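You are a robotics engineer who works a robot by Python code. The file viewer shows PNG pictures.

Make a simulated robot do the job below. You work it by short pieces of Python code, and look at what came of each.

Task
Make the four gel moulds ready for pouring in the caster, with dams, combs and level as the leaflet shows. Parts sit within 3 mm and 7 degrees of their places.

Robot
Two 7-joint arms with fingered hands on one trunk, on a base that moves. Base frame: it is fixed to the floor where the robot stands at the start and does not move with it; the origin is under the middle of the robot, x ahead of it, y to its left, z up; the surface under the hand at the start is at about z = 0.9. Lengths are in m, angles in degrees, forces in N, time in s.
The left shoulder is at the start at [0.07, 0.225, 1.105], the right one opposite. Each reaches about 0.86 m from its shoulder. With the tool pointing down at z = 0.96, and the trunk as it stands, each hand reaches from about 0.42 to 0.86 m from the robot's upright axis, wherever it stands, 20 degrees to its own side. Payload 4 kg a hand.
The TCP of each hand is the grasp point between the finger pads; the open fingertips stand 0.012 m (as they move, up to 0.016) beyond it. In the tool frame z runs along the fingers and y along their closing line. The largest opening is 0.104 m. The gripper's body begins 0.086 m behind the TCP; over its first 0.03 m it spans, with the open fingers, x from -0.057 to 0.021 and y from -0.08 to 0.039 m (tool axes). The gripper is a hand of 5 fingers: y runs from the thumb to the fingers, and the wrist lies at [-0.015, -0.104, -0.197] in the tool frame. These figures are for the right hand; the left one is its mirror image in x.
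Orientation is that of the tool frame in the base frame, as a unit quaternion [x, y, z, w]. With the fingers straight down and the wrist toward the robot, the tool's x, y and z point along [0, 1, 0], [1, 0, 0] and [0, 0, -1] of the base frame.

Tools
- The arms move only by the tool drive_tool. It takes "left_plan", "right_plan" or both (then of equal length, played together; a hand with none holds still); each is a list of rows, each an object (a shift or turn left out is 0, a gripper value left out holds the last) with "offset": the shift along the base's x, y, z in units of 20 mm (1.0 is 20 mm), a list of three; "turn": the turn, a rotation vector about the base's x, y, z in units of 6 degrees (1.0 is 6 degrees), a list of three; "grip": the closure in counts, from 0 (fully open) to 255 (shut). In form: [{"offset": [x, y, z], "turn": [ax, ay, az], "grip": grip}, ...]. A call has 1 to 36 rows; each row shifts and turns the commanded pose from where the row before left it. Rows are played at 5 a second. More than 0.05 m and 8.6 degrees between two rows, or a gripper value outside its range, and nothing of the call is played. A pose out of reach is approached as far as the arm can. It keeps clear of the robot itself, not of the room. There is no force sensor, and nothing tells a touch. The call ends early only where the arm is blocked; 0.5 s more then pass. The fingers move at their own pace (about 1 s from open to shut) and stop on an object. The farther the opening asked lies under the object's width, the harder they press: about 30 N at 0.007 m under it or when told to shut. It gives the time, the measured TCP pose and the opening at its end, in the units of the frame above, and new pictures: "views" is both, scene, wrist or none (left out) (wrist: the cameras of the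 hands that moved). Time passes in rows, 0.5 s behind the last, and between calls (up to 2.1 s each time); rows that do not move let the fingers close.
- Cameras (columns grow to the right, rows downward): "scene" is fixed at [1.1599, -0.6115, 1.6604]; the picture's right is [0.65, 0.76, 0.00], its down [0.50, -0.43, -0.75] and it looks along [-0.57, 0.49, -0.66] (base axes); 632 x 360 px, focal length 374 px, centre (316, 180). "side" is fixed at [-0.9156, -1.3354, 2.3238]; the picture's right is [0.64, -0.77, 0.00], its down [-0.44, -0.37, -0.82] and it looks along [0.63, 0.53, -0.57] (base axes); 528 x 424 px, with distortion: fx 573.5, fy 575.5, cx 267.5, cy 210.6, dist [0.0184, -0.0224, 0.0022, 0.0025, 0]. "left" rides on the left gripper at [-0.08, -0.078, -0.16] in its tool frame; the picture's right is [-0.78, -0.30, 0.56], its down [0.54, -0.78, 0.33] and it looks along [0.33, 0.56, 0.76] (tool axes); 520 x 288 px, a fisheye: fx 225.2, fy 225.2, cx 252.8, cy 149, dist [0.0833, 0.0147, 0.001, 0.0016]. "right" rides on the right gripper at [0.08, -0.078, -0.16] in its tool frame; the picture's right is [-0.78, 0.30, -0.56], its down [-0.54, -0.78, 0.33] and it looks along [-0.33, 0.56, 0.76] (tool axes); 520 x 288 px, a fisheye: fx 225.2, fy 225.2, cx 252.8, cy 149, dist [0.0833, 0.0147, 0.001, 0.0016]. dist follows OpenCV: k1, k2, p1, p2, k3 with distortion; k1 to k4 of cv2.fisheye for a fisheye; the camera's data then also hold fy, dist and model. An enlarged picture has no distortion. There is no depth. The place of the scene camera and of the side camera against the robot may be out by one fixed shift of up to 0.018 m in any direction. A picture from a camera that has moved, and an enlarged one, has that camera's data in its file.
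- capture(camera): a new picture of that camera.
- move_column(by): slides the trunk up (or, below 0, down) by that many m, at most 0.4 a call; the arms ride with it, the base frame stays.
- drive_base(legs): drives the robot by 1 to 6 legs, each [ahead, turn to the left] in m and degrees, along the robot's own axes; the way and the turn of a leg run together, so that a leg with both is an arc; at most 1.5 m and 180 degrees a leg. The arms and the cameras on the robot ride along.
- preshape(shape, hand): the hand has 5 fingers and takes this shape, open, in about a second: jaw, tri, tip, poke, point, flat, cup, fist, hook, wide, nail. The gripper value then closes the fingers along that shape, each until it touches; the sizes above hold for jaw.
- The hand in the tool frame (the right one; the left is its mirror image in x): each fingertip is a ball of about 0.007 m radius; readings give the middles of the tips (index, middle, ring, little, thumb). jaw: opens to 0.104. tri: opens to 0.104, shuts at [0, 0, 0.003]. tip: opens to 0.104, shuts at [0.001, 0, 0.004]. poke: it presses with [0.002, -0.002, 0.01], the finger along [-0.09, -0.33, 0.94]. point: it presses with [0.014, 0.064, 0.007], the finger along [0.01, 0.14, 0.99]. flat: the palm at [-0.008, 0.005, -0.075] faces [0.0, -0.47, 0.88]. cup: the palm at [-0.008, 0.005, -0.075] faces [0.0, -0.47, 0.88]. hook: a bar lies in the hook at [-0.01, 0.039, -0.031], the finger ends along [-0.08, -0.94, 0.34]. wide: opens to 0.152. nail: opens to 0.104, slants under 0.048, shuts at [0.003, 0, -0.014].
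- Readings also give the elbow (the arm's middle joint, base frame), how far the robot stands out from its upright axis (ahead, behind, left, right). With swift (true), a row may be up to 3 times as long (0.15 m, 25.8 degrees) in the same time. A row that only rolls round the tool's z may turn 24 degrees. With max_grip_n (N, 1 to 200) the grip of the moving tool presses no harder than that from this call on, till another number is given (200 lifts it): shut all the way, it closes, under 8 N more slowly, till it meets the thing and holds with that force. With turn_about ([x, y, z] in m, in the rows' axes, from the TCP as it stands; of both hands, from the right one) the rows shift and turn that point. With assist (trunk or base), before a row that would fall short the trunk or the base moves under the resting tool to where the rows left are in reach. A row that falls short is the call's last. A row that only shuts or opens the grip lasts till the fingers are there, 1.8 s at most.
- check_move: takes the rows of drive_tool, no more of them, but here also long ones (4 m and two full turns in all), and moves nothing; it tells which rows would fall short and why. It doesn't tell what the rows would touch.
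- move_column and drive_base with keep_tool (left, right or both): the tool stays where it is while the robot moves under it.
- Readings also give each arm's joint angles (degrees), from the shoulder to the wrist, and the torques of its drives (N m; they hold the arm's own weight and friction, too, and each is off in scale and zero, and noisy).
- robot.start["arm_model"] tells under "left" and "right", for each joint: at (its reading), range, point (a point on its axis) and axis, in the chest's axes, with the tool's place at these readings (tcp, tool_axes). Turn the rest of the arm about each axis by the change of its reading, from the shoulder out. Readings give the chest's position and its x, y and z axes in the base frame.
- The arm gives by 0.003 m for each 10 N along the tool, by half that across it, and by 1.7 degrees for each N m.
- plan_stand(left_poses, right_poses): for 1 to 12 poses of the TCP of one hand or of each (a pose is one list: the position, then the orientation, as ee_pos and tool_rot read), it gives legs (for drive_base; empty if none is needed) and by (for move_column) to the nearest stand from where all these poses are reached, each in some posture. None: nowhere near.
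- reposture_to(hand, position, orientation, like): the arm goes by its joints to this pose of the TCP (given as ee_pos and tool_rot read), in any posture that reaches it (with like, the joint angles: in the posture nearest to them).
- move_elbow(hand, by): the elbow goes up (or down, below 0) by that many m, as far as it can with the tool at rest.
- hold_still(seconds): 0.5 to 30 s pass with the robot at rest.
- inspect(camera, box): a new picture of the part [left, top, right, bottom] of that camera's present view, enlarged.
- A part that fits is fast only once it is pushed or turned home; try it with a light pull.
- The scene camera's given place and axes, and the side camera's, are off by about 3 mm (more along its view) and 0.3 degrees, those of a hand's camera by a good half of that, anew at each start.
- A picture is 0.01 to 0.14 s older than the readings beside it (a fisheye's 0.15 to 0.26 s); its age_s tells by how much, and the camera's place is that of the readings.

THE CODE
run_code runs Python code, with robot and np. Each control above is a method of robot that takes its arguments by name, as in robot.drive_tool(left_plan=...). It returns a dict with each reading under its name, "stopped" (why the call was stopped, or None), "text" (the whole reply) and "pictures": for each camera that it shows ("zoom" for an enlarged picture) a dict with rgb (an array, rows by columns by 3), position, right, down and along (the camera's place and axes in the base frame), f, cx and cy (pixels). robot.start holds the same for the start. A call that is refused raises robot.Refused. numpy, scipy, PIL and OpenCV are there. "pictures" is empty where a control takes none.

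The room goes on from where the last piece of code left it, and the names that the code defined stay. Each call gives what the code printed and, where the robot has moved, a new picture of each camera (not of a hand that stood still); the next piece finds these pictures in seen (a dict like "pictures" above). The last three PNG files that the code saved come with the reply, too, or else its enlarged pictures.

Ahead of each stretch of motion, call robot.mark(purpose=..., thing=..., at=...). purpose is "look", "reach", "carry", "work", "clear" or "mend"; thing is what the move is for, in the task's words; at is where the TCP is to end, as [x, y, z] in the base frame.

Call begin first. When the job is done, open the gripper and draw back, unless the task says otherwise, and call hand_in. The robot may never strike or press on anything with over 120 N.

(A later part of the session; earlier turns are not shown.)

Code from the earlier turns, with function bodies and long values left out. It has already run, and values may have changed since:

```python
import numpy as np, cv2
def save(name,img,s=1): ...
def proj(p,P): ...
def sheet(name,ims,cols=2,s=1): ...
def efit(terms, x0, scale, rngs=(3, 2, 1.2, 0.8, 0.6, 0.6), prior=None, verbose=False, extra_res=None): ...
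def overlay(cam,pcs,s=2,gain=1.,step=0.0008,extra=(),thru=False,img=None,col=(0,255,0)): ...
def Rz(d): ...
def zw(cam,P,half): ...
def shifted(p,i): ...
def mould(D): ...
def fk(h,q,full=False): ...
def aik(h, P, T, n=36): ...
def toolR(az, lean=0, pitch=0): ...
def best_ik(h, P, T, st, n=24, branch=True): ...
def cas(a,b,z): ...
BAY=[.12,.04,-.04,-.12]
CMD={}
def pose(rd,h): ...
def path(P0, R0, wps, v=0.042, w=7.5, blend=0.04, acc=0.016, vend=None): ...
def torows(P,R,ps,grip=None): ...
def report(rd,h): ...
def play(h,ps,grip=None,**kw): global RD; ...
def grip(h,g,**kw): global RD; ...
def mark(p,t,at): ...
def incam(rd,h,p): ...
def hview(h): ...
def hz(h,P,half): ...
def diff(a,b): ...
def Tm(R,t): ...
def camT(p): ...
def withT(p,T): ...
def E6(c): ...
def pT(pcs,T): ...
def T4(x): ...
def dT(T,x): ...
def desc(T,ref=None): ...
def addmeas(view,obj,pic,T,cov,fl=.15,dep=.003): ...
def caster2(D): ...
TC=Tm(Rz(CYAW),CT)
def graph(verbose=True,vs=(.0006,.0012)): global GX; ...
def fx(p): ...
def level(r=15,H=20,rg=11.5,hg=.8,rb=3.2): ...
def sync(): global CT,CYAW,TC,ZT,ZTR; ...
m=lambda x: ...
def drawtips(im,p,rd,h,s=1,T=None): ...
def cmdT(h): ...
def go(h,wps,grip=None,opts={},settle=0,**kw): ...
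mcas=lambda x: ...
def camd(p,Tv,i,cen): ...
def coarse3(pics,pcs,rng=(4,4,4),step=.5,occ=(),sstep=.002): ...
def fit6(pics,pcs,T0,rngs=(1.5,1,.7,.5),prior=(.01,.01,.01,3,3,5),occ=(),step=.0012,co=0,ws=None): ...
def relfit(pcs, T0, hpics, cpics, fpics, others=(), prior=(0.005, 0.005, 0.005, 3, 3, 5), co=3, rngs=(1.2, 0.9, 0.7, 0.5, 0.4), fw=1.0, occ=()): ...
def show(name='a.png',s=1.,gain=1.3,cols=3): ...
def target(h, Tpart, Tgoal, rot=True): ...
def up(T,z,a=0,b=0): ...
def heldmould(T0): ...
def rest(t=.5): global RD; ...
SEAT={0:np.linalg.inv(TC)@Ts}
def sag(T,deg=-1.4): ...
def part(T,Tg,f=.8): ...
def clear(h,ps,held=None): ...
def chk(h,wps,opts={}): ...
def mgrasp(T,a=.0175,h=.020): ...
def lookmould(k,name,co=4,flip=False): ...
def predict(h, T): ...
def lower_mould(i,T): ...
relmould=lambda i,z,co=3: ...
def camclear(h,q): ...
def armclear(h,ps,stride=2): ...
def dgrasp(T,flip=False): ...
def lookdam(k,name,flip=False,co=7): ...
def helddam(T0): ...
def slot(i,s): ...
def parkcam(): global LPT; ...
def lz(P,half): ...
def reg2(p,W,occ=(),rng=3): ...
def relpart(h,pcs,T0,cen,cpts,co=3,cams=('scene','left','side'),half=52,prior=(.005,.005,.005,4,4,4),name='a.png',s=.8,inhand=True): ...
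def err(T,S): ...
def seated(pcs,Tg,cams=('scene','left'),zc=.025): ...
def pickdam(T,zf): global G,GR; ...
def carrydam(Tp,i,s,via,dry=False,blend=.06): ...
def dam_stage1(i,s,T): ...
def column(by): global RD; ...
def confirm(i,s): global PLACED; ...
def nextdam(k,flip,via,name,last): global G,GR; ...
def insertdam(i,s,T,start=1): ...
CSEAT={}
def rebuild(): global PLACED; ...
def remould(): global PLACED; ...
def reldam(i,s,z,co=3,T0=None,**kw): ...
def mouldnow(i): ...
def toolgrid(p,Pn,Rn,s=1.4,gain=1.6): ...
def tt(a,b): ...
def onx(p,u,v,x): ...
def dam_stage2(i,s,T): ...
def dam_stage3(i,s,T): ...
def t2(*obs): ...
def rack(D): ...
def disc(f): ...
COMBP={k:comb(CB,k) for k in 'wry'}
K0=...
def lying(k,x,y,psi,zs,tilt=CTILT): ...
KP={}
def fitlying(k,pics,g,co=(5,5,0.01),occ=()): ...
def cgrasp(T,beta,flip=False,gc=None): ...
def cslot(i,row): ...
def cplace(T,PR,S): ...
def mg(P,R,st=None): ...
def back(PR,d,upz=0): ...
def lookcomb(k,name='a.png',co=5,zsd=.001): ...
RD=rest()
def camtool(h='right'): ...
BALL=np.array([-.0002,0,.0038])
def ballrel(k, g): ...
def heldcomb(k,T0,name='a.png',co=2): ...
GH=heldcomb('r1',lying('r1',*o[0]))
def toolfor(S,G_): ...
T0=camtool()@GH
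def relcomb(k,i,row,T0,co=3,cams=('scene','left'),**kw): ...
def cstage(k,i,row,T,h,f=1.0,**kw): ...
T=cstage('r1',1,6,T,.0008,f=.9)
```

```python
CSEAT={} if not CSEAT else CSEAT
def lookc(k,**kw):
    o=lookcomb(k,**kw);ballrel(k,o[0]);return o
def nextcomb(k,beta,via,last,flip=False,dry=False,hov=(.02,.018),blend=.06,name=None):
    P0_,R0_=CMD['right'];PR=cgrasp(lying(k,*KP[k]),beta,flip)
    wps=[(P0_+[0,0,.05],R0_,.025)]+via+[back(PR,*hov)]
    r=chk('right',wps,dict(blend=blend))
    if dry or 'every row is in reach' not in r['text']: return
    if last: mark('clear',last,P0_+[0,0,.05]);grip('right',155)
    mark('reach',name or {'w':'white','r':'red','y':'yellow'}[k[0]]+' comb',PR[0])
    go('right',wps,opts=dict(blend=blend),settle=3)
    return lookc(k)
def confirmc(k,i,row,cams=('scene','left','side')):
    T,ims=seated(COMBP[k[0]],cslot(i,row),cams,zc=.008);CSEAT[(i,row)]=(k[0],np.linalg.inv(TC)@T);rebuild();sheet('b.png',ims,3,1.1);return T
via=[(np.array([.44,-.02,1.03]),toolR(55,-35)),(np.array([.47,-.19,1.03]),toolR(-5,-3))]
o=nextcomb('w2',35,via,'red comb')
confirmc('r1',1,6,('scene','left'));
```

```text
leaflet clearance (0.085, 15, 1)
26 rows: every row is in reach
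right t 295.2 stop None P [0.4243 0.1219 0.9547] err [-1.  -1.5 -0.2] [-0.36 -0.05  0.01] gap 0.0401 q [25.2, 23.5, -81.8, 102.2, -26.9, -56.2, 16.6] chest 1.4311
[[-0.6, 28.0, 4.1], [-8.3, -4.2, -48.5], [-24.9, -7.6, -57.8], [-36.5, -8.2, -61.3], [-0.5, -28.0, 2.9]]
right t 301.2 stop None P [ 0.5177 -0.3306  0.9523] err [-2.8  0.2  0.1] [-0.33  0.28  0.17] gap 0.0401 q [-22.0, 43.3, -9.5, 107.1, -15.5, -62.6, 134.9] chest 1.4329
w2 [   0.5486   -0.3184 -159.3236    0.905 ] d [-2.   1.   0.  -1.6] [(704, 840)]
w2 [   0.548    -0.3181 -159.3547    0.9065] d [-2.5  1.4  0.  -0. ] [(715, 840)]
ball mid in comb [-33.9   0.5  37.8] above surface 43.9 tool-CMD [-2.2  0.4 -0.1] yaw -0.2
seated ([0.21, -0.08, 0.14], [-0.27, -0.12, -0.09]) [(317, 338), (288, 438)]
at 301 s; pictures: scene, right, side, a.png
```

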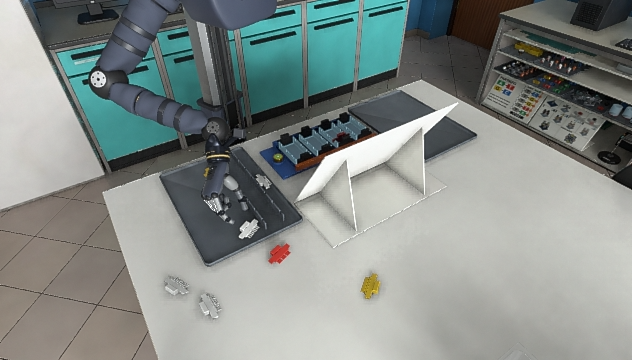

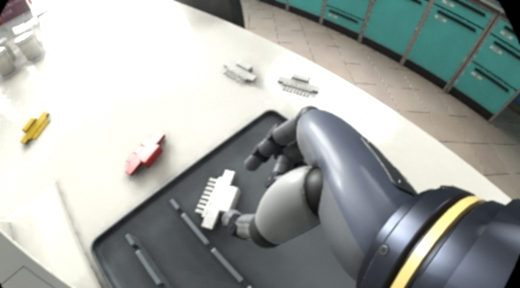

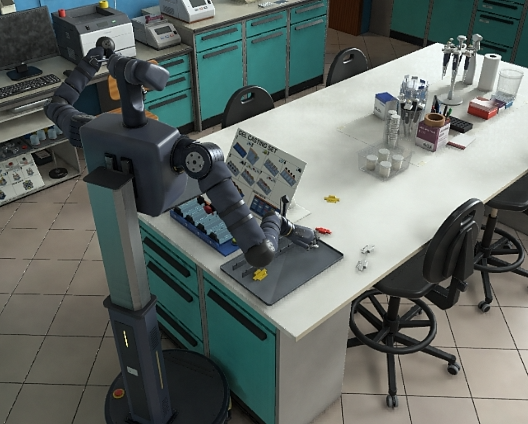

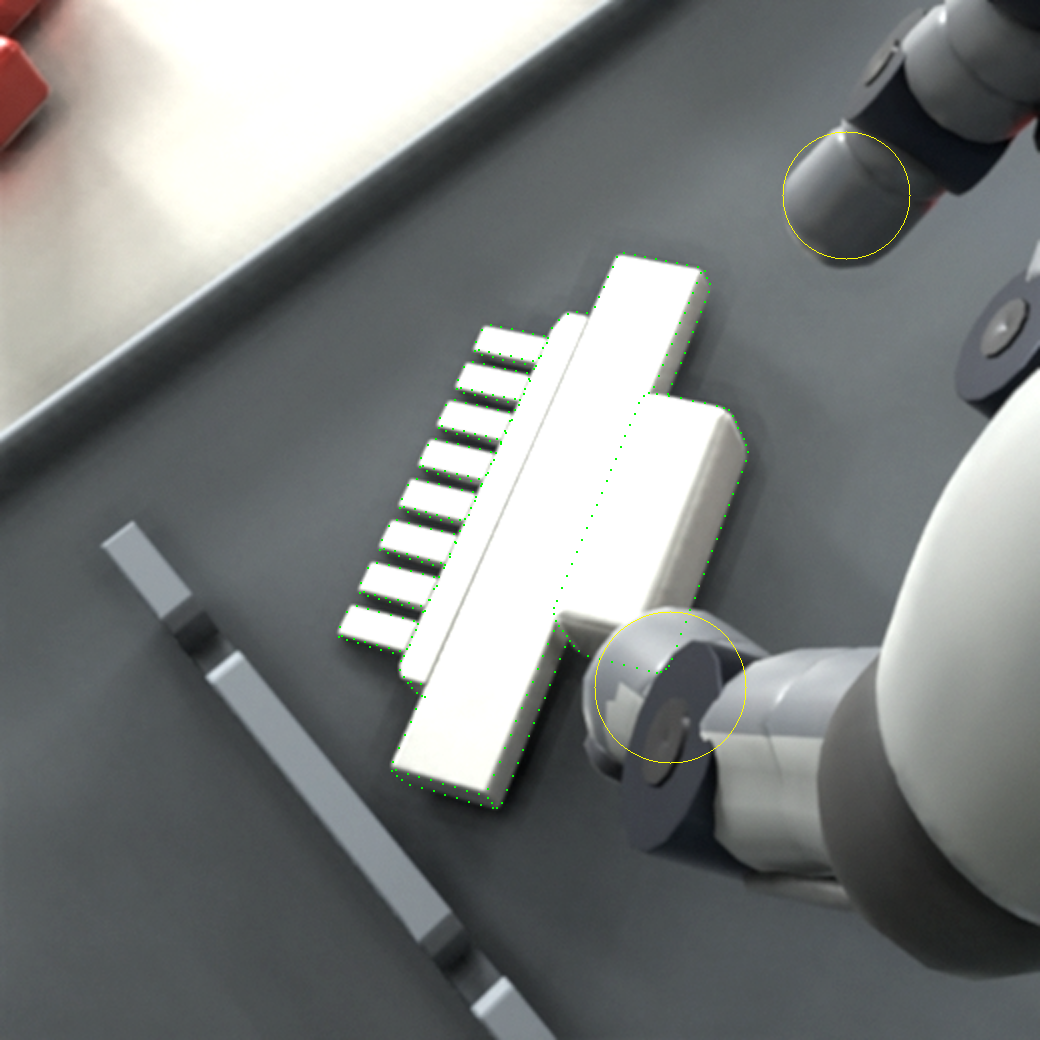

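```python
def descend(k,o,beta,flip=False,f=.8,app=(.008,.004),zs=None):
    off=camtool()[:3,3]-CMD['right'][0];g=o[0]
    z=(g[3]*.6+.4*(K0[k][3]-.001)) if zs is None else zs
    KP[k]=(g[0],g[1],g[2],z)
    PR=cgrasp(lying(k,*KP[k]),beta,flip);PR=(PR[0]-off*[f,f,.4],PR[1]);print(PR[0],z)
    go('right',[back(PR,*app)+(.02,),PR+(.01,)],settle=3)
    return lookc(k,co=3)
o=descend('w2',o,35)
```

```text
[ 0.531  -0.3261  0.9165] 0.9052276929567629
right t 302.5 stop None P [ 0.5305 -0.3281  0.9178] err [-0.5 -2.   1.3] [-0.33  0.28  0.13] gap 0.0402 q [-17.7, 39.1, -12.1, 99.0, -19.0, -58.3, 135.2] chest 1.4329
w2 [   0.5499   -0.3183 -159.4214    0.9051] d [ 1.3  0.1 -0.1 -0.2] [(747, 839)]
w2 [   0.5498   -0.3183 -159.434     0.9052] d [ 1.3  0.1 -0.1 -0. ] [(747, 839)]
ball mid in comb [-1.8 -0.2 19.7] above surface 8.9 tool-CMD [-0.8  0.5  0.7] yaw -0.3
at 303 s; pictures: scene, right, side, a.png
```

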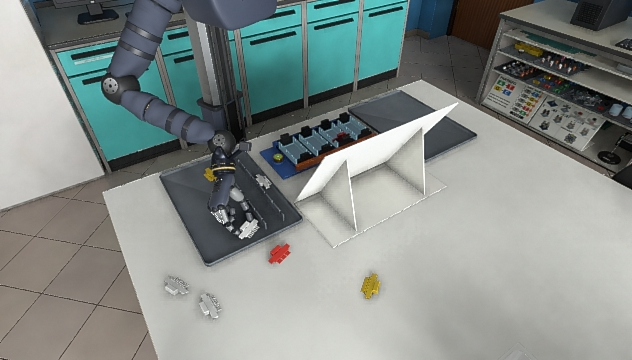

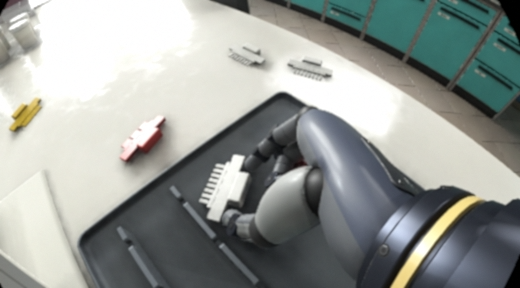

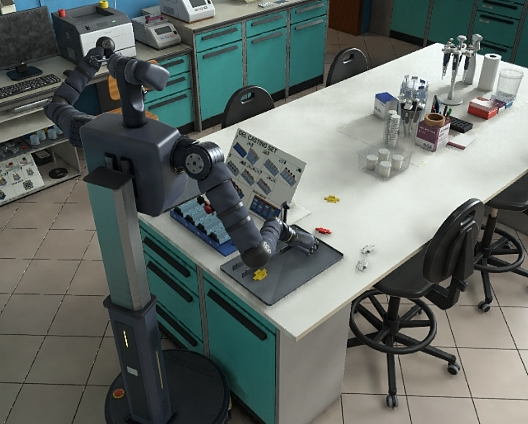

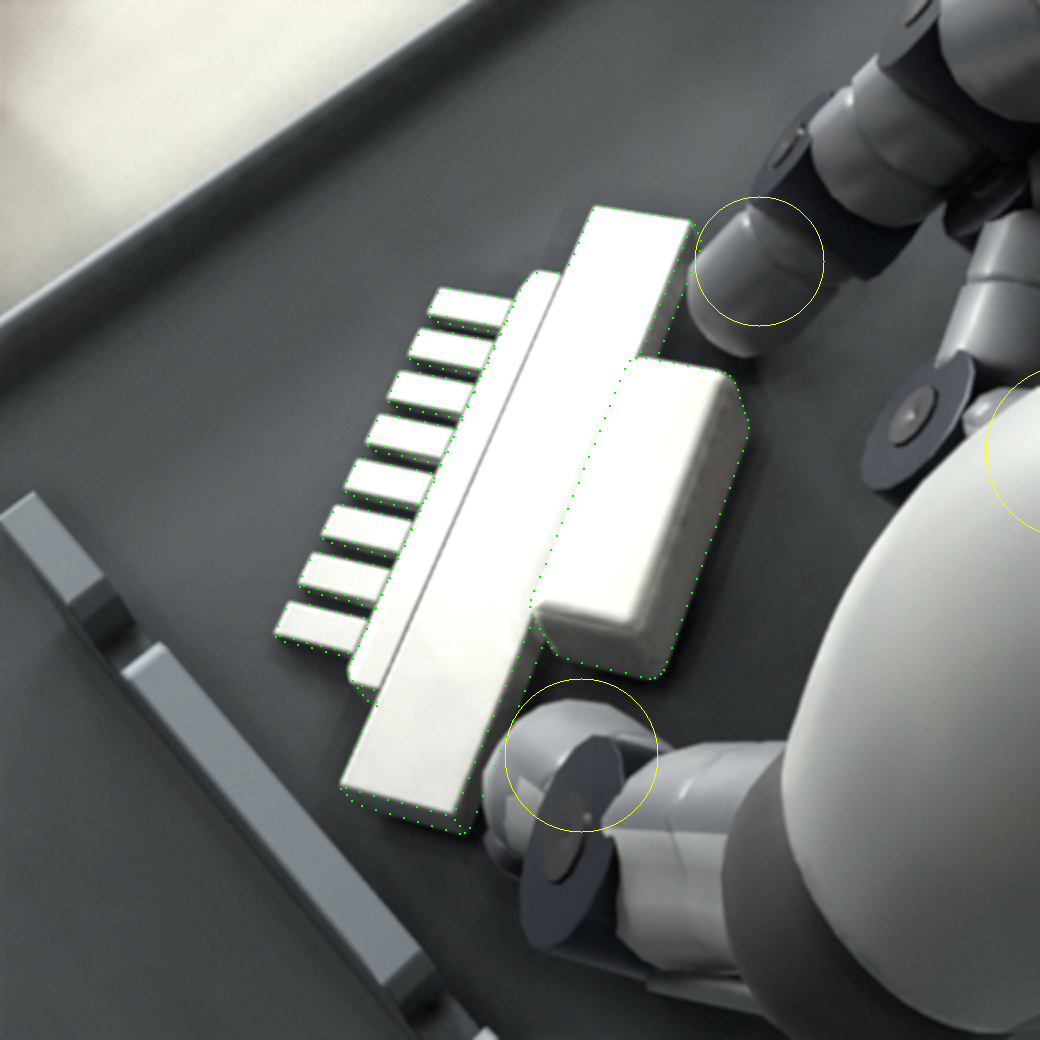

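```python
def takecarry(k,o,i,row,via,h=.015,blend=.06,lift=.045,name=None,S=None,cams=('scene','left'),closed=False):
    global GH
    if not closed:
        grip('right',255,max_grip_n=12);rest();GH=heldcomb(k,lying(k,*o[0]),name='b.png')
    if not .024<RD['right_finger_gap']<.031: print('gap?');return
    S=cslot(i,row) if S is None else S;P0_,R0_=CMD['right']
    wps=[(P0_+[0,0,lift],R0_,.025)]+via+[toolfor(up(S,.06),GH),toolfor(up(S,h),GH)+(.018,)]
    r=chk('right',wps,dict(blend=blend))
    if 'every row is in reach' not in r['text']: return
    mark('carry',{'w':'white','r':'red','y':'yellow'}[k[0]]+' comb',toolfor(S,GH)[0])
    go('right',wps,opts=dict(blend=blend),settle=3)
    return relcomb(k,i,row,up(S,h),cams=cams)
via=[(np.array([.50,-.25,1.02]),toolR(-40,12)),(np.array([.455,-.13,1.035]),toolR(18,-18)),(np.array([.425,-.02,1.03]),toolR(65,-38))]
T=takecarry('w2',o,2,6,via)
```

```text
right t 303.6 stop None P [ 0.5304 -0.328   0.9177] err [-0.6 -1.9  1.2] [-0.33  0.28  0.13] gap 0.0252 q [-17.7, 39.1, -12.1, 99.0, -19.0, -58.3, 135.2] chest 1.4329
[[0.4, 18.4, 4.0], [-8.4, -4.2, -50.8], [-24.1, -6.8, -58.0], [-36.0, -7.4, -63.5], [0.1, -23.4, 2.8]]
held ([-0.28, -2.06, 0.15], [0.39, 0.53, 0.43]) [(744, 840)] sd [0.19 0.13 0.5  0.43 0.45 0.15] ball in comb [-1.6  1.9 19.5]
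leaflet clearance (0.083, 11, 1)
28 rows: every row is in reach
right t 310.7 stop None P [0.4138 0.0444 0.9686] err [-0.9 -1.2 -0.3] [-0.24 -0.05  0.03] gap 0.0242 q [22.0, 36.7, -80.2, 114.8, -24.4, -55.9, 13.9] chest 1.4329
cam off [0.42, 0.65, -1.32] part inliers [(771, 837), (557, 677), (164, 571)] static 2367 sd [0.05 0.04 0.05 0.11 0.22 0.12]
ERR [-1.48 -0.03 15.  ] [ 0.36 -0.08 -0.86]
at 311 s; pictures: scene, right, side, b.png, a.png
```

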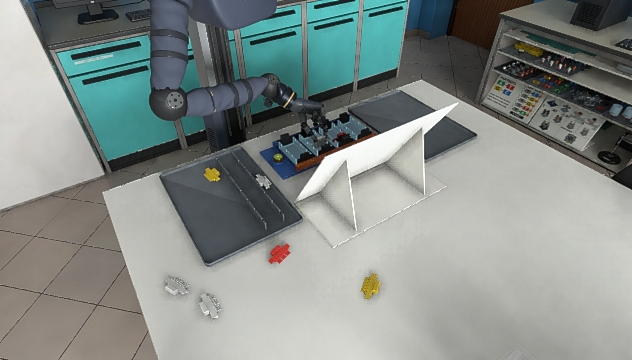

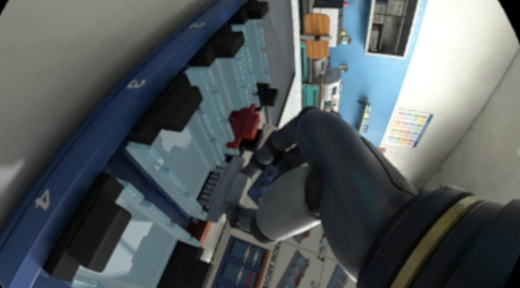

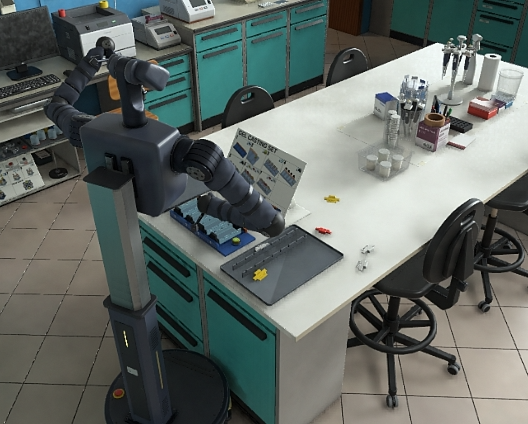

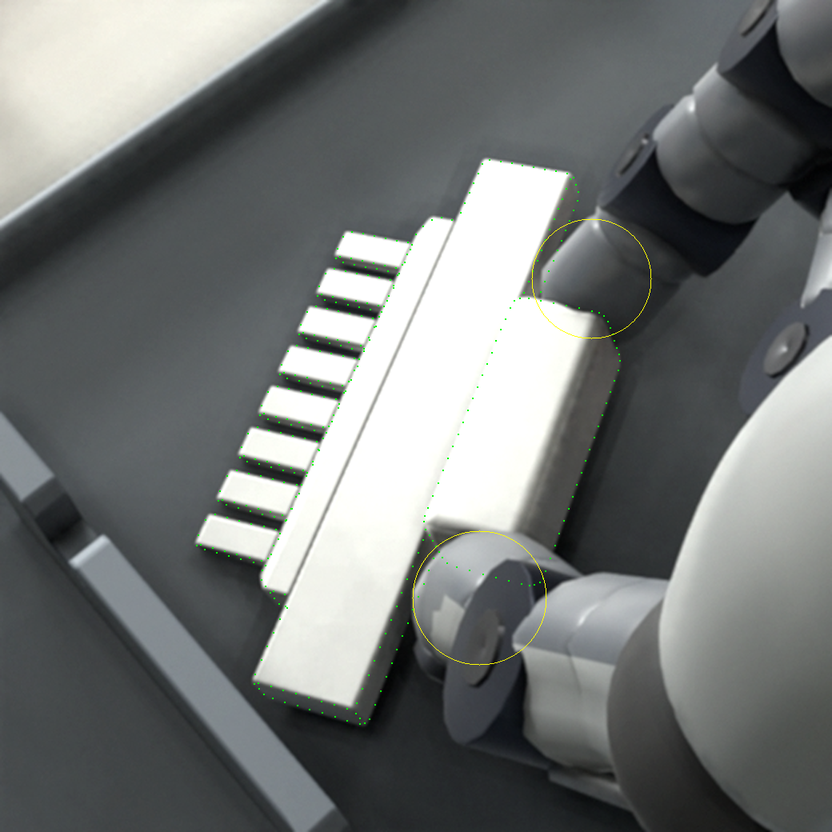

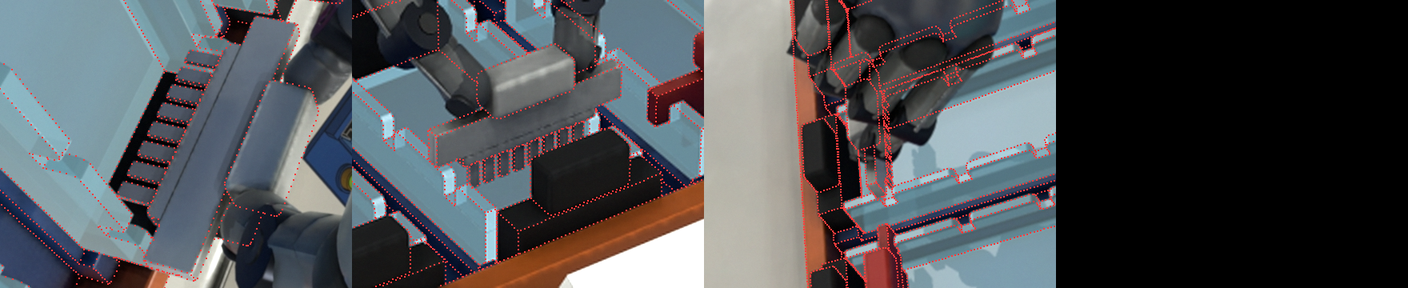

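```python
def okc(T,S,ta=.6,tb=.8,ty=1.0):
    e,r=err(T,S);return abs(e[0])<ta and abs(e[1])<tb and abs(r[2])<ty and abs(r[0])<1.6 and abs(r[1])<2
def insertc(k,i,row,T,**kw):
    S=cslot(i,row)
    if not okc(T,S): T=cstage(k,i,row,T,.0102,**kw)
    if not okc(T,S,.8,1.0,1.2): print('not centred');return T
    return cstage(k,i,row,T,.0008,f=.9,**kw)
T=insertc('w2',2,6,T)
```

```text
right t 311.8 stop None P [0.4146 0.0442 0.9635] err [-1.6 -1.3 -0.6] [ 0.03 -0.27  0.25] gap 0.0242 q [22.1, 37.0, -80.5, 113.9, -24.5, -54.2, 13.8] chest 1.4329
cam off [-0.76, -0.01, 0.53] part inliers [(762, 819), (458, 577), (186, 561)] static 2218 sd [0.05 0.04 0.05 0.11 0.23 0.13]
ERR [ 0.02 -0.21 10.13] [-0.05 -0.36  0.23]
right t 312.9 stop None P [0.4136 0.0442 0.9555] err [-2.7 -1.5  0.7] [-0.15 -0.07  0.16] gap 0.0242 q [21.7, 36.4, -80.3, 112.3, -24.8, -53.4, 14.5] chest 1.4329
cam off [0.33, 1.88, -0.9] part inliers [(614, 725), (270, 410), (159, 496)] static 2211 sd [0.06 0.05 0.05 0.12 0.24 0.15]
ERR [-0.07 -0.21  1.5 ] [-0.07  0.31 -0.02]
at 313 s; pictures: scene, right, side, a.png
```

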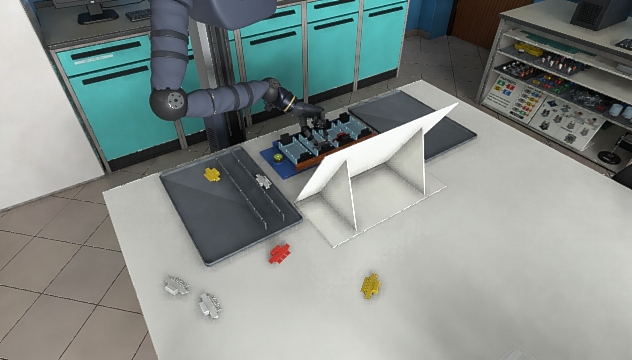

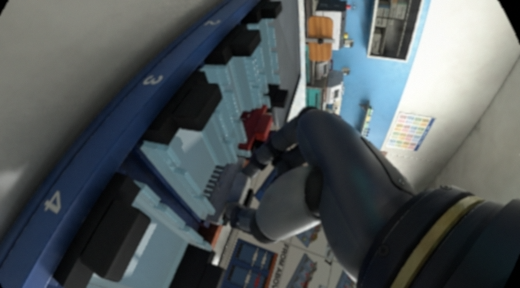

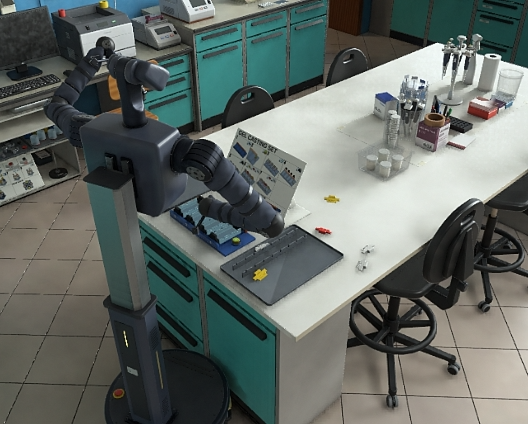

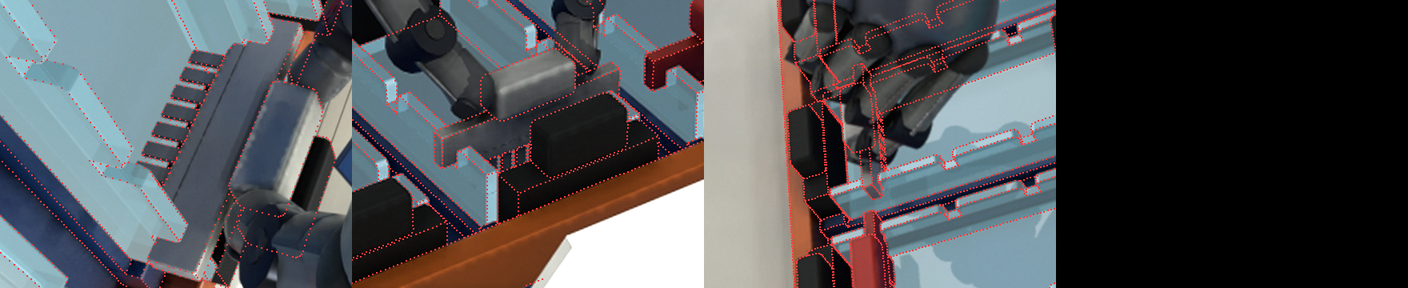

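```python
FLIPS={(3,6)}
def cslot(i,row): return TC@SEAT[i]@Tm(Rz(180 if (i,row) in FLIPS else 0),[.035 if row==6 else 0,0,.019])
g=KP['y1'];T=lying('y1',*g)
def pushed(g,d): return (g[0]-d*np.cos(np.radians(g[2])),g[1]-d*np.sin(np.radians(g[2])),g[2],g[3])
for d,b,dz in((0,0,.04),(0,0,0),(.02,15,0),(.045,48,0),(.045,48,.05)):
    P,R=cgrasp(lying('y1',*pushed(g,d)),b,True);print(d,b,dz,mg(P+[0,0,dz],R),mg(P+[0,0,dz],R,[0,0,15,1.4446])[0])
Tq=lying('y1',*pushed(g,.045));PR=cgrasp(Tq,48,True);P,R=cplace(Tq,PR,cslot(3,6));print(P,R[:,1],R[:,2],mg(P,R))
# rail against the yellow comb, from the fixed cameras
disc(rack)
```

```text
0 0 0.04 (12, [24, 81, -109, 132, -33, -66, 125]) 14
0 0 0 (20, [15, 76, -101, 124, -34, -64, 126]) 22
0.02 15 0 (19, [7, 71, -91, 125, -26, -78, 109]) 21
0.045 48 0 (27, [-39, 29, -25, 115, -54, -82, 50]) 27
0.045 48 0.05 (18, [-35, 42, -34, 126, -46, -96, 53]) 21
[ 0.4116 -0.036   0.9544] [0.1303 0.9915 0.0031] [-0.5096  0.0696 -0.8576] (56, [32, 44, -61, 84, 102, -59, -43])
rack np array|self D call 1000 binary_o:/ unpack_s =>L, sp; =>t, H; =>nw, nd; =>pitch, n0; build_li =>p; sp 2 binary_o:/ sp unary_ne 2 binary_o:/ build_tu get_iter extended for_iter:to L21 =>y; p append|self box L unary_ne 2 binary_o:/ L 2 binary_o:/ y, t 2 binary_o:/ binary_o:- y, t 2 binary_o:/ binary_o:+ 0 H, nd binary_o:- call call pop_top range 9 call get_iter k swap build_li swap get_iter for_iter:to L3 =>k, n0; k 4 binary_o:- pitch binary_o:* binary_o:+ list_app jump_bac:to L2 end_for pop_top =>c; =>k; c get_iter a swap build_li swap get_iter for_iter:to L6 =>a; abs a call L 2 binary_o:/ compare_:bool(<) pop_jump:to L5 jump_bac:to L4 a list_app jump_bac:to L4 end_for pop_top =>c; =>a; L unary_ne 2 binary_o:/ build_li c get_iter a v swap build_li swap get_iter for_iter:to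 L10 =>a, a; nw 2 binary_o:/ binary_o:- a, nw 2 binary_o:/ binary_o:+ build_tu get_iter get_iter for_iter:to L9 =>v, v; list_app jump_bac:to L8 end_for pop_top jump_bac:to L7 end_for pop_top swap =>v; =>a; binary_o:+ L 2 binary_o:/ build_li binary_o:+ =>e; range len e call 2 binary_o:// call get_iter for_iter:to L20 =>i; e 2 i binary_o:* binary_s e 2 i binary_o:* 1 binary_o:+ binary_s =>b; =>a; 0.0015 =>cc_; a, H nd binary_o:- build_tu b H, nd binary_o:- build_tu a, H cc_ binary_o:- build_tu b H cc_ binary_o:- build_tu a i to_bool pop_jump:to L12 cc_ jump_for:to L13 0 binary_o:+ H build_tu b i len e call 2 binary_o:// 1 binary_o:- compare_:bool(<) pop_jump:to L14 cc_ jump_for:to L15 0 binary_o:- H build_tu build_li =>prof; p append|self np array|self prof get_iter u v yy swap build_li swap get_iter for_iter:to L19 unpack_s =>u; =>v, y; t 2 binary_o:/ binary_o:- y, t 2 binary_o:/ binary_o:+ build_tu get_iter get_iter for_iter:to L18 =>yy; u yy v build_li list_app jump_bac:to L17 end_for pop_top jump_bac:to L16 end_for pop_top swap =>yy; =>v; =>u; call call pop_top jump_bac:to L11 end_for pop_top extended jump_bac:to L1 end_for pop_top p return_v swap pop_top swap =>k; reraise swap pop_top swap =>a; reraise swap pop_top swap =>v; =>a; reraise swap pop_top swap =>yy; =>v; =>u; reraise
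at 313 s; pictures: none, as the robot has not moved
```

```python
RDm=np.array([336,53.2,4,24,6,7,44,22.]);c0=np.mean([(0.2468,-0.1905),(0.580,-0.233),(0.2397,-0.2432),(0.573,-0.286)],0)
TRK=Tm(Rz(-7.3),[c0[0],c0[1],ZTR-.002])
pts=[(TRK@[x,0,.015,1])[:3] for x in(-.13,0,.13)]
pics=[zw('scene',p,36) for p in pts]+[zw('side',pts[0],30)]
mr=lambda x:pT(rack(RDm+x[4:]),TRK@Tm(Rz(x[3]),x[:3]))
x0=np.zeros(12);x0[:3]=Rz(7.3)@coarse3(pics,mr(x0),(4,4,3))
x,info=efit([dict(pic=p,model=mr,step=.0015) for p in pics],x0,[.001]*3+[1]+[1]*8,rngs=(3,2,1.5,1,.6),prior=[.005]*3+[1]+[5,1,1,2,1,2,1,2])
print(x,[(a,b) for a,b,c in info]);TRK=TRK@Tm(Rz(x[3]),x[:3]);RDm=RDm+x[4:];RACKP=rack(RDm);print(RDm,desc(TRK))
sheet('a.png',[overlay(p,pT(RACKP,TRK),1,1.5,step=.002) for p in pics],2,1.3)
for k in('y1','w1'):
    T=lying(k,*KP[k])
    print(k,[np.round((np.linalg.inv(TRK)@T@[0,y,.0192,1])[:3]*1e3,1) for y in(-.035,-.028,0,.028,.035)])
```

```text
[-0.0016  0.001  -0.0001  0.0749  3.5643  0.8279 -0.0034 -0.0272 -0.223   0.4396 -0.0214  0.1946] [(588, 729), (692, 962), (607, 705), (898, 968)]
[339.5643  54.0279   3.9966  23.9728   5.777    7.4396  43.9786  22.1946] ([408.38, -236.96, 904.47], [0.0, 0.0, -7.23])
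y1 [array([-83.2, -44.5,   9.2]), array([-90.1, -45.5,   9.2]), array([-117.8,  -49.3,    9.2]), array([-145.6,  -53.1,    9.2]), array([-152.5,  -54.1,    9.2])]
w1 [array([-36.7,  38.2,   9.2]), array([-29.7,  38.2,   9.2]), array([-1.7, 38.1,  9.2]), array([26.3, 38.1,  9.2]), array([33.3, 38.1,  9.2])]
at 313 s; pictures: a.png
```

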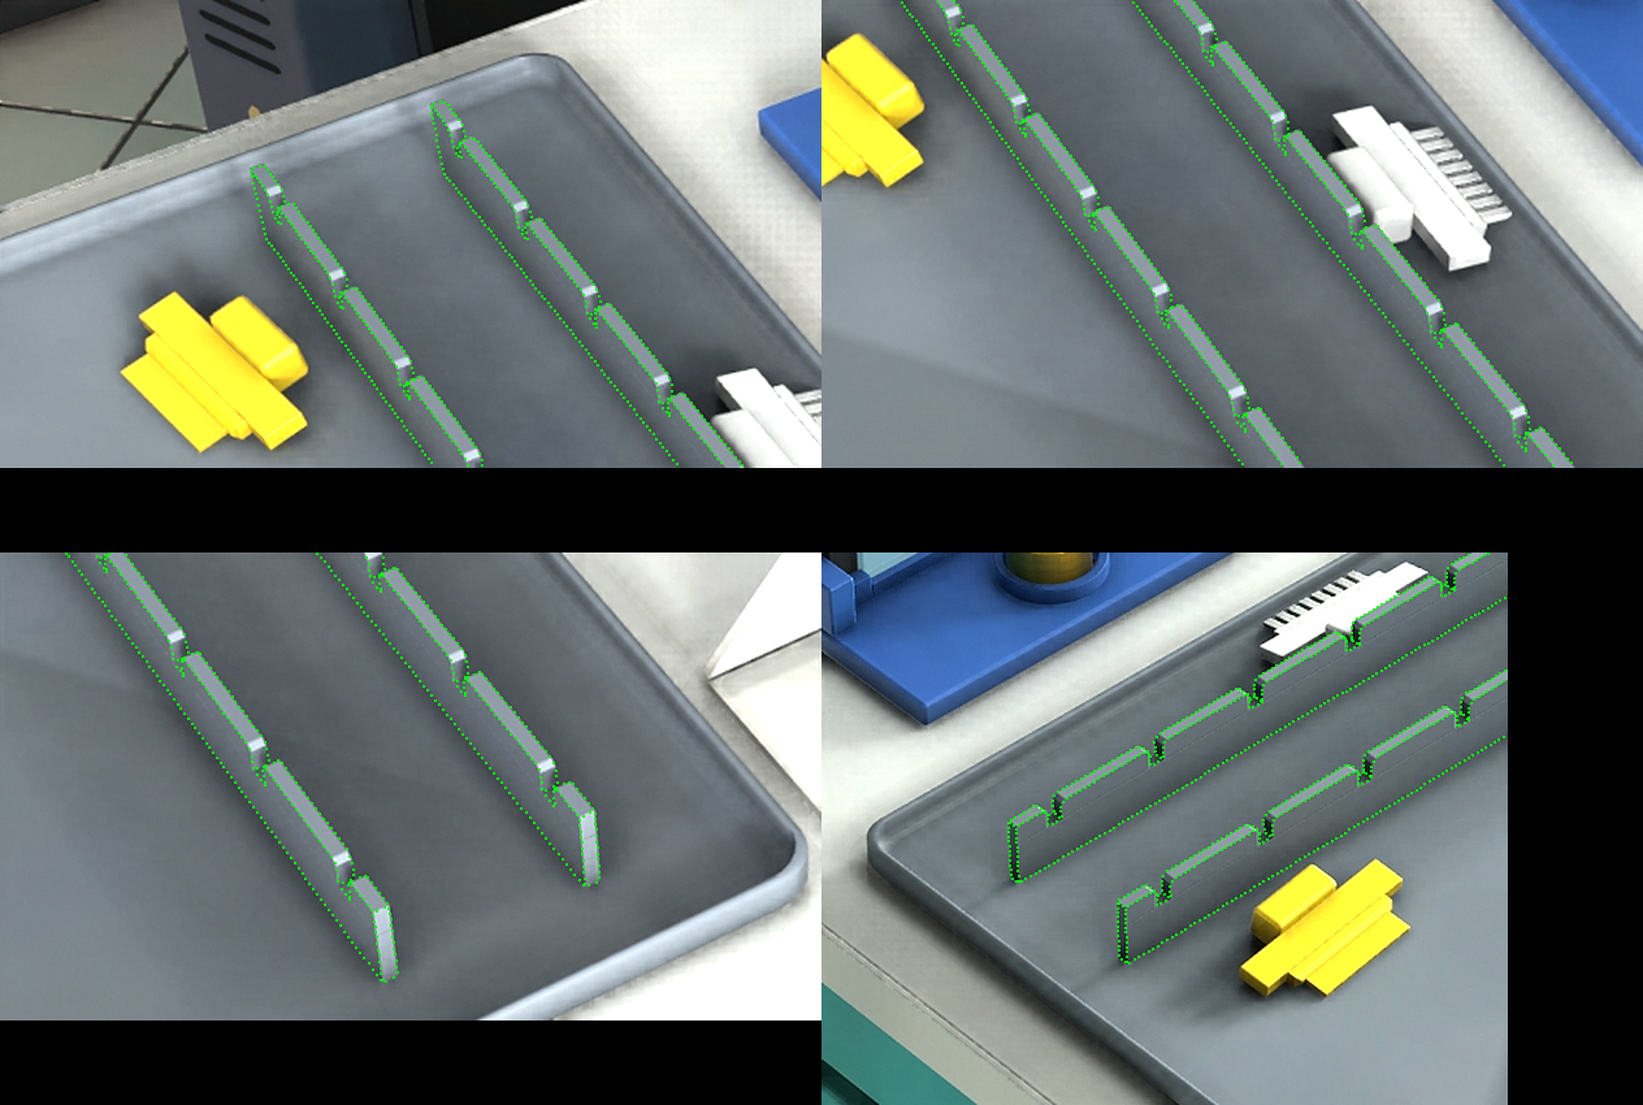

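```python
via=[(np.array([.41,-.09,1.015]),toolR(50,-30)),(np.array([.34,-.23,.985]),toolR(10,-8))]
o=nextcomb('y1',-3,via,'white comb',flip=True,hov=(0,.034))
confirmc('w2',2,6,('scene','left'));
```

```text
leaflet clearance (0.154, 0, 0)
16 rows: every row is in reach
right t 314.4 stop None P [0.4136 0.0441 0.9556] err [-2.7 -1.6  0.8] [-0.15 -0.07  0.16] gap 0.0397 q [21.7, 36.4, -80.3, 112.3, -24.8, -53.4, 14.5] chest 1.4329
[[-0.3, 27.8, 3.3], [-8.7, -4.1, -47.6], [-25.0, -7.2, -55.7], [-36.9, -8.4, -62.2], [-0.3, -29.0, 2.5]]
right t 318.4 stop None P [ 0.2823 -0.2719  0.9532] err [-3.  -0.7  0.8] [-0.08  0.14  0.29] gap 0.0398 q [-24.9, 81.7, -57.9, 130.4, -36.1, -57.8, 122.8] chest 1.4334
y1 [ 0.2839 -0.2895 90.3699  0.9069] d [-1.6  0.4 -0.2  0.3] [(458, 597)]
y1 [ 0.284  -0.2896 90.3698  0.9066] d [-1.5  0.3 -0.2  0. ] [(458, 597)]
ball mid in comb [-34.9   1.7  26.6] above surface 42.8 tool-CMD [-3.2  1.1  1. ] yaw 0.4
seated ([-0.36, -0.48, 0.29], [-0.34, 0.08, 0.14]) [(359, 391), (324, 491)]
at 318 s; pictures: scene, right, side, a.png
```

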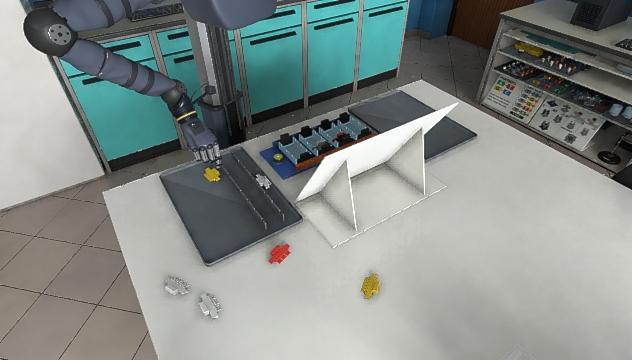

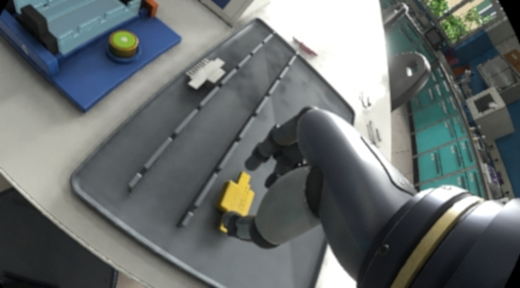

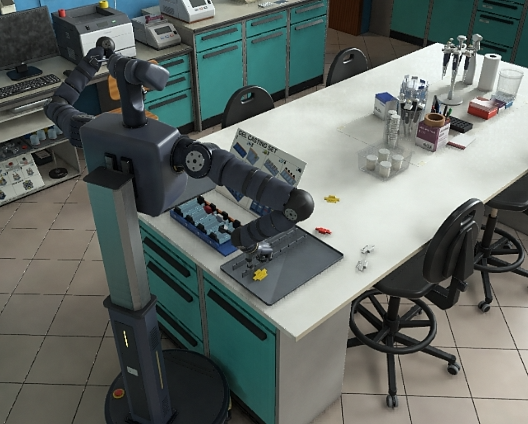

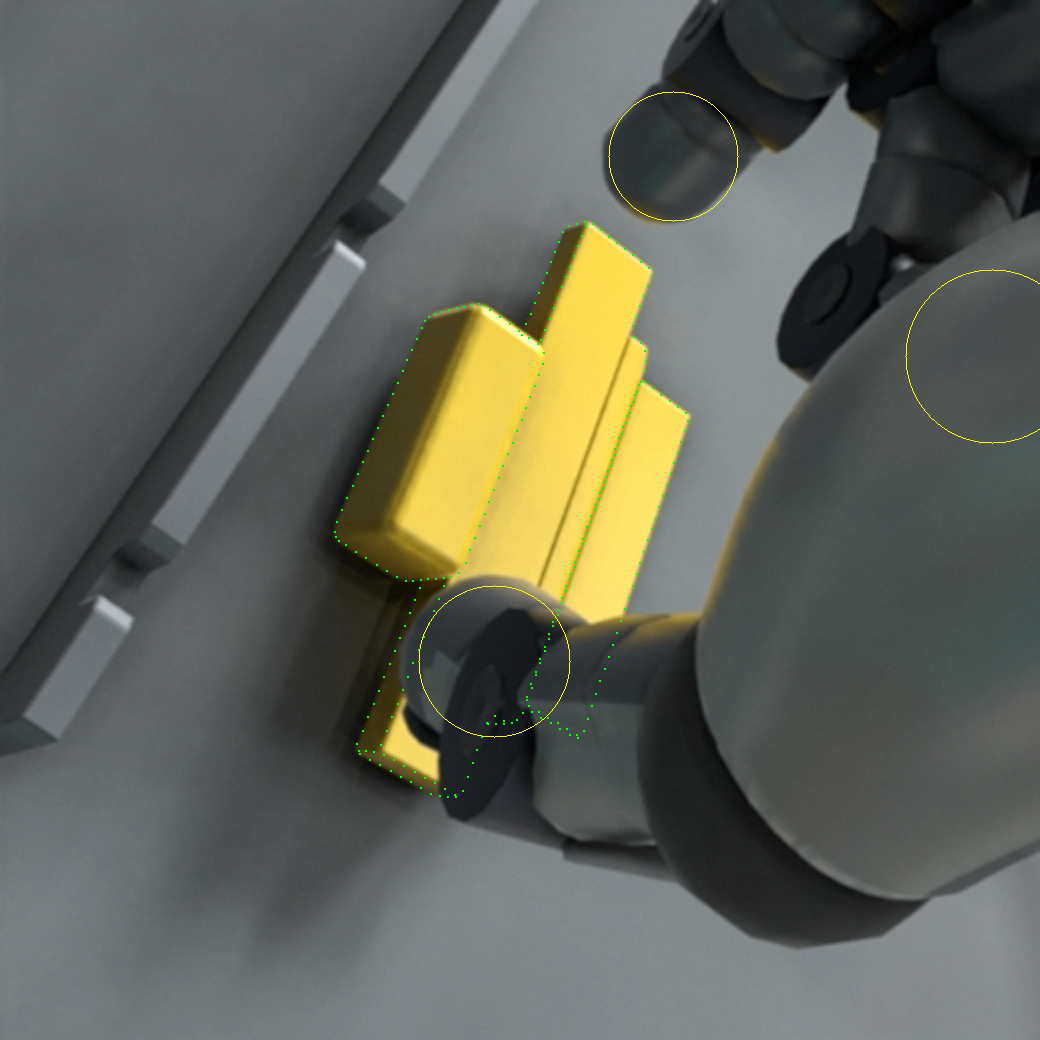

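```python
Tt=camtool();c=(Tt@[0,0,-.015,1])[:3]
def cage(p,Tt,s=2,gain=1.8):
    im=cv2.resize(np.clip(p['rgb']*gain,0,255).astype(np.uint8),None,fx=s,fy=s,interpolation=cv2.INTER_CUBIC)
    for y0,y1,col in((.028,.036,(0,255,0)),(-.029,-.036,(255,128,0))):
        for x in(-.01,0,.01):
            Q=pT([np.array([[x,y0,.004],[x,y1,-.016]])],Tt)[0];uv=(proj(p,Q)*s).astype(int);cv2.line(im,tuple(uv[0]),tuple(uv[1]),col,1)
    return drawtips(im,p,RD,'right',s,T=Tt)
ZS=[zw('scene',c,22),zw('side',c,16),hz('right',c,45)]
sheet('a.png',[cage(ZS[0],Tt),cage(ZS[1],Tt)],1,1);save('b.png',cage(ZS[2],Tt))
```

```text
at 318 s; pictures: a.png, b.png
```

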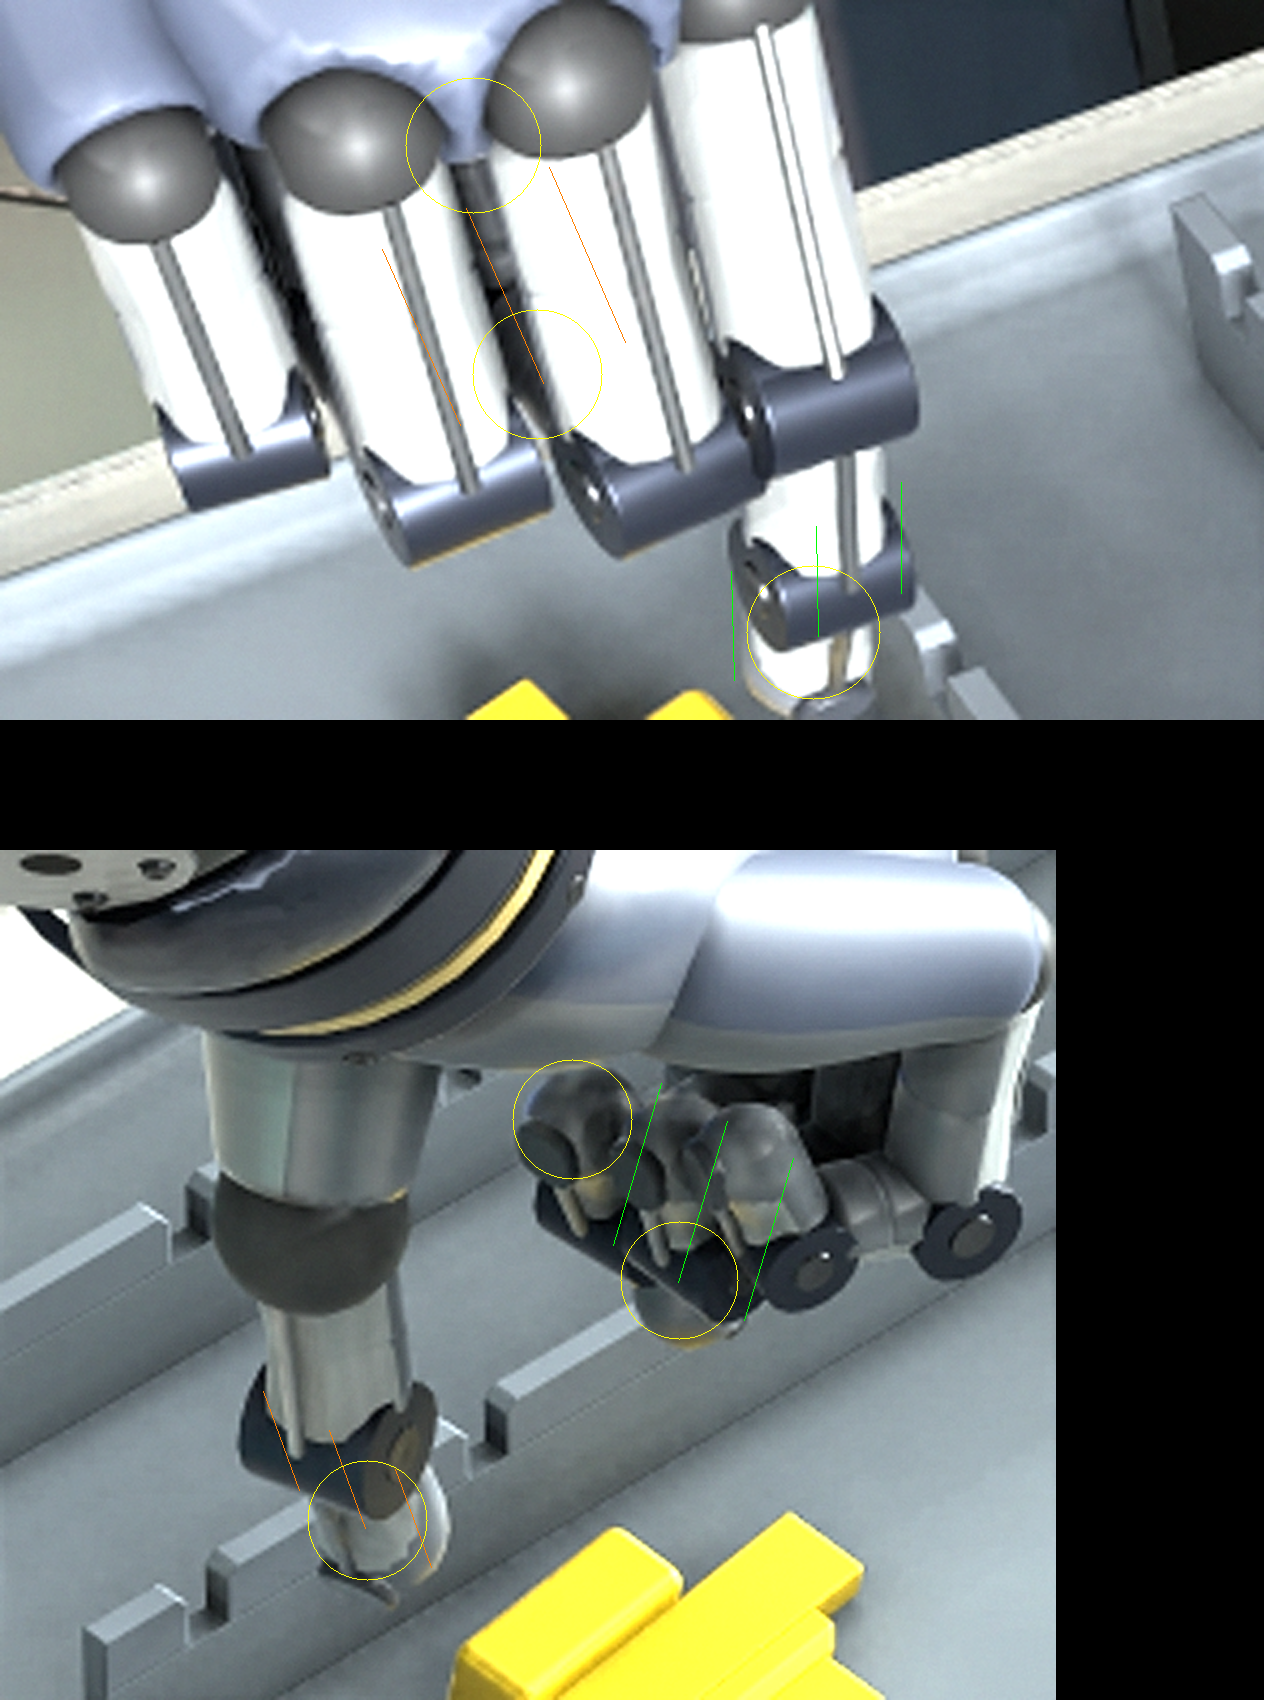

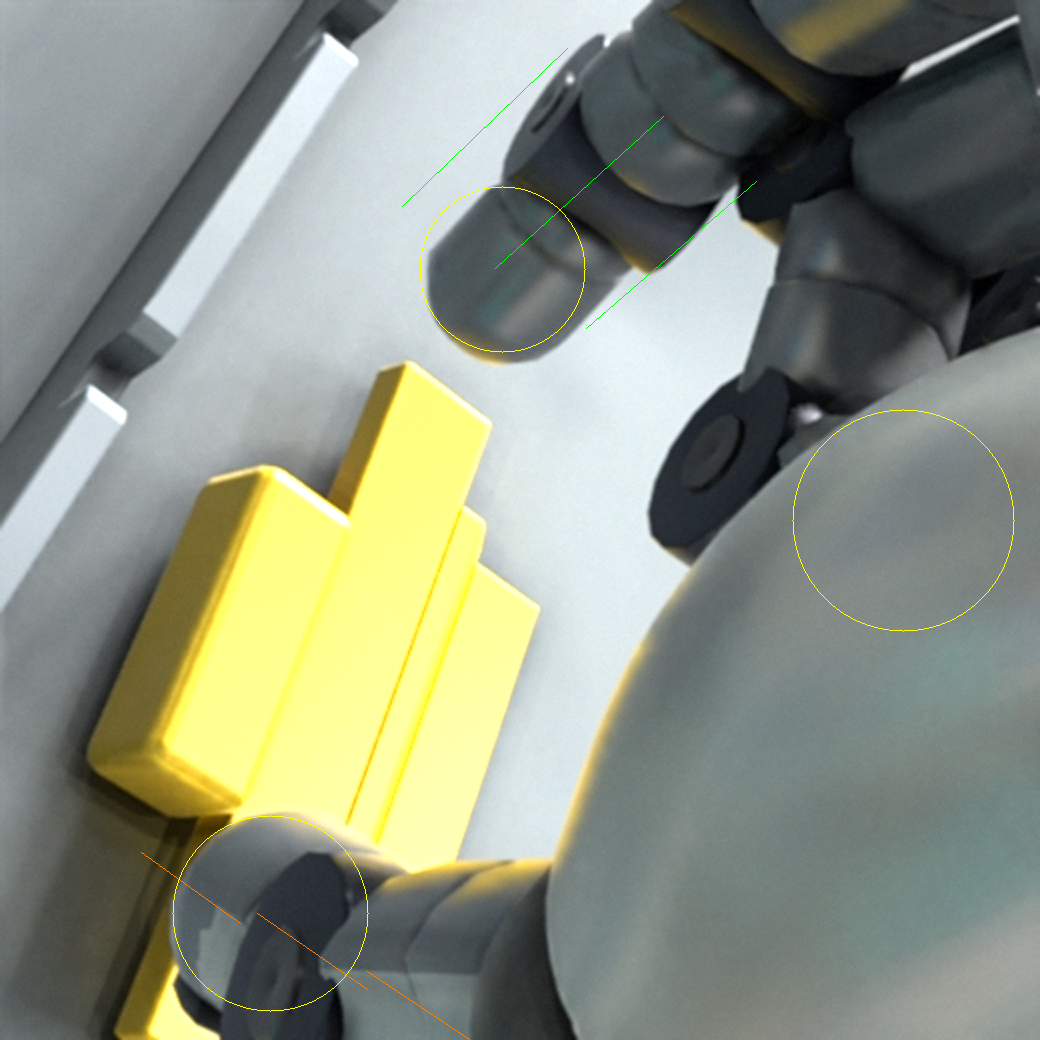

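```python
off=camtool()[:3,3]-CMD['right'][0];g=(o[0][0],o[0][1],o[0][2],.9062)
def ballpose(g,d,b,flip,h=.0085,zc=.0192):
    T=lying('y1',*pushed(g,d));P,R=cgrasp(T,b,flip,gc=np.array([-.001,0,zc]));P[2]+=g[3]+h-(P+R@BALL)[2];return P-off*[.7,.7,.3],R
wps=[ballpose(g,-.0028,-3,True)+(.015,),ballpose(g,.018,12,True)+(.01,),ballpose(g,.042,48,True)+(.01,)]
r=chk('right',wps,dict(blend=.003))
if 'every row is in reach' in r['text']:
    mark('work','yellow comb',wps[-1][0])
    go('right',wps,opts=dict(blend=.003),settle=3)
    KP['y1']=pushed(g,.0412);o=lookc('y1',co=6)
```

```text
leaflet clearance (0.224, 2, 1)
31 rows: every row is in reach
right t 325.3 stop None P [ 0.284  -0.3124  0.9164] err [-2.3 -1.7 -0.4] [-0.16  0.24 -0.03] gap 0.04 q [-10.5, 51.0, -66.1, 115.1, -32.5, -104.9, 73.0] chest 1.433
y1 [ 0.2826 -0.3315 87.8193  0.9059] d [-1.6 -0.8 -2.6 -0.3] [(212, 358)]
y1 [ 0.2821 -0.3304 88.0923  0.9062] d [-2.1  0.3 -2.3 -0. ] [(200, 358)]
ball mid in comb [-0.5  0.3 18.1] above surface 7.3 tool-CMD [-3.4 -0.2 -1.2] yaw 2.4
at 325 s; pictures: scene, right, side, a.png
```

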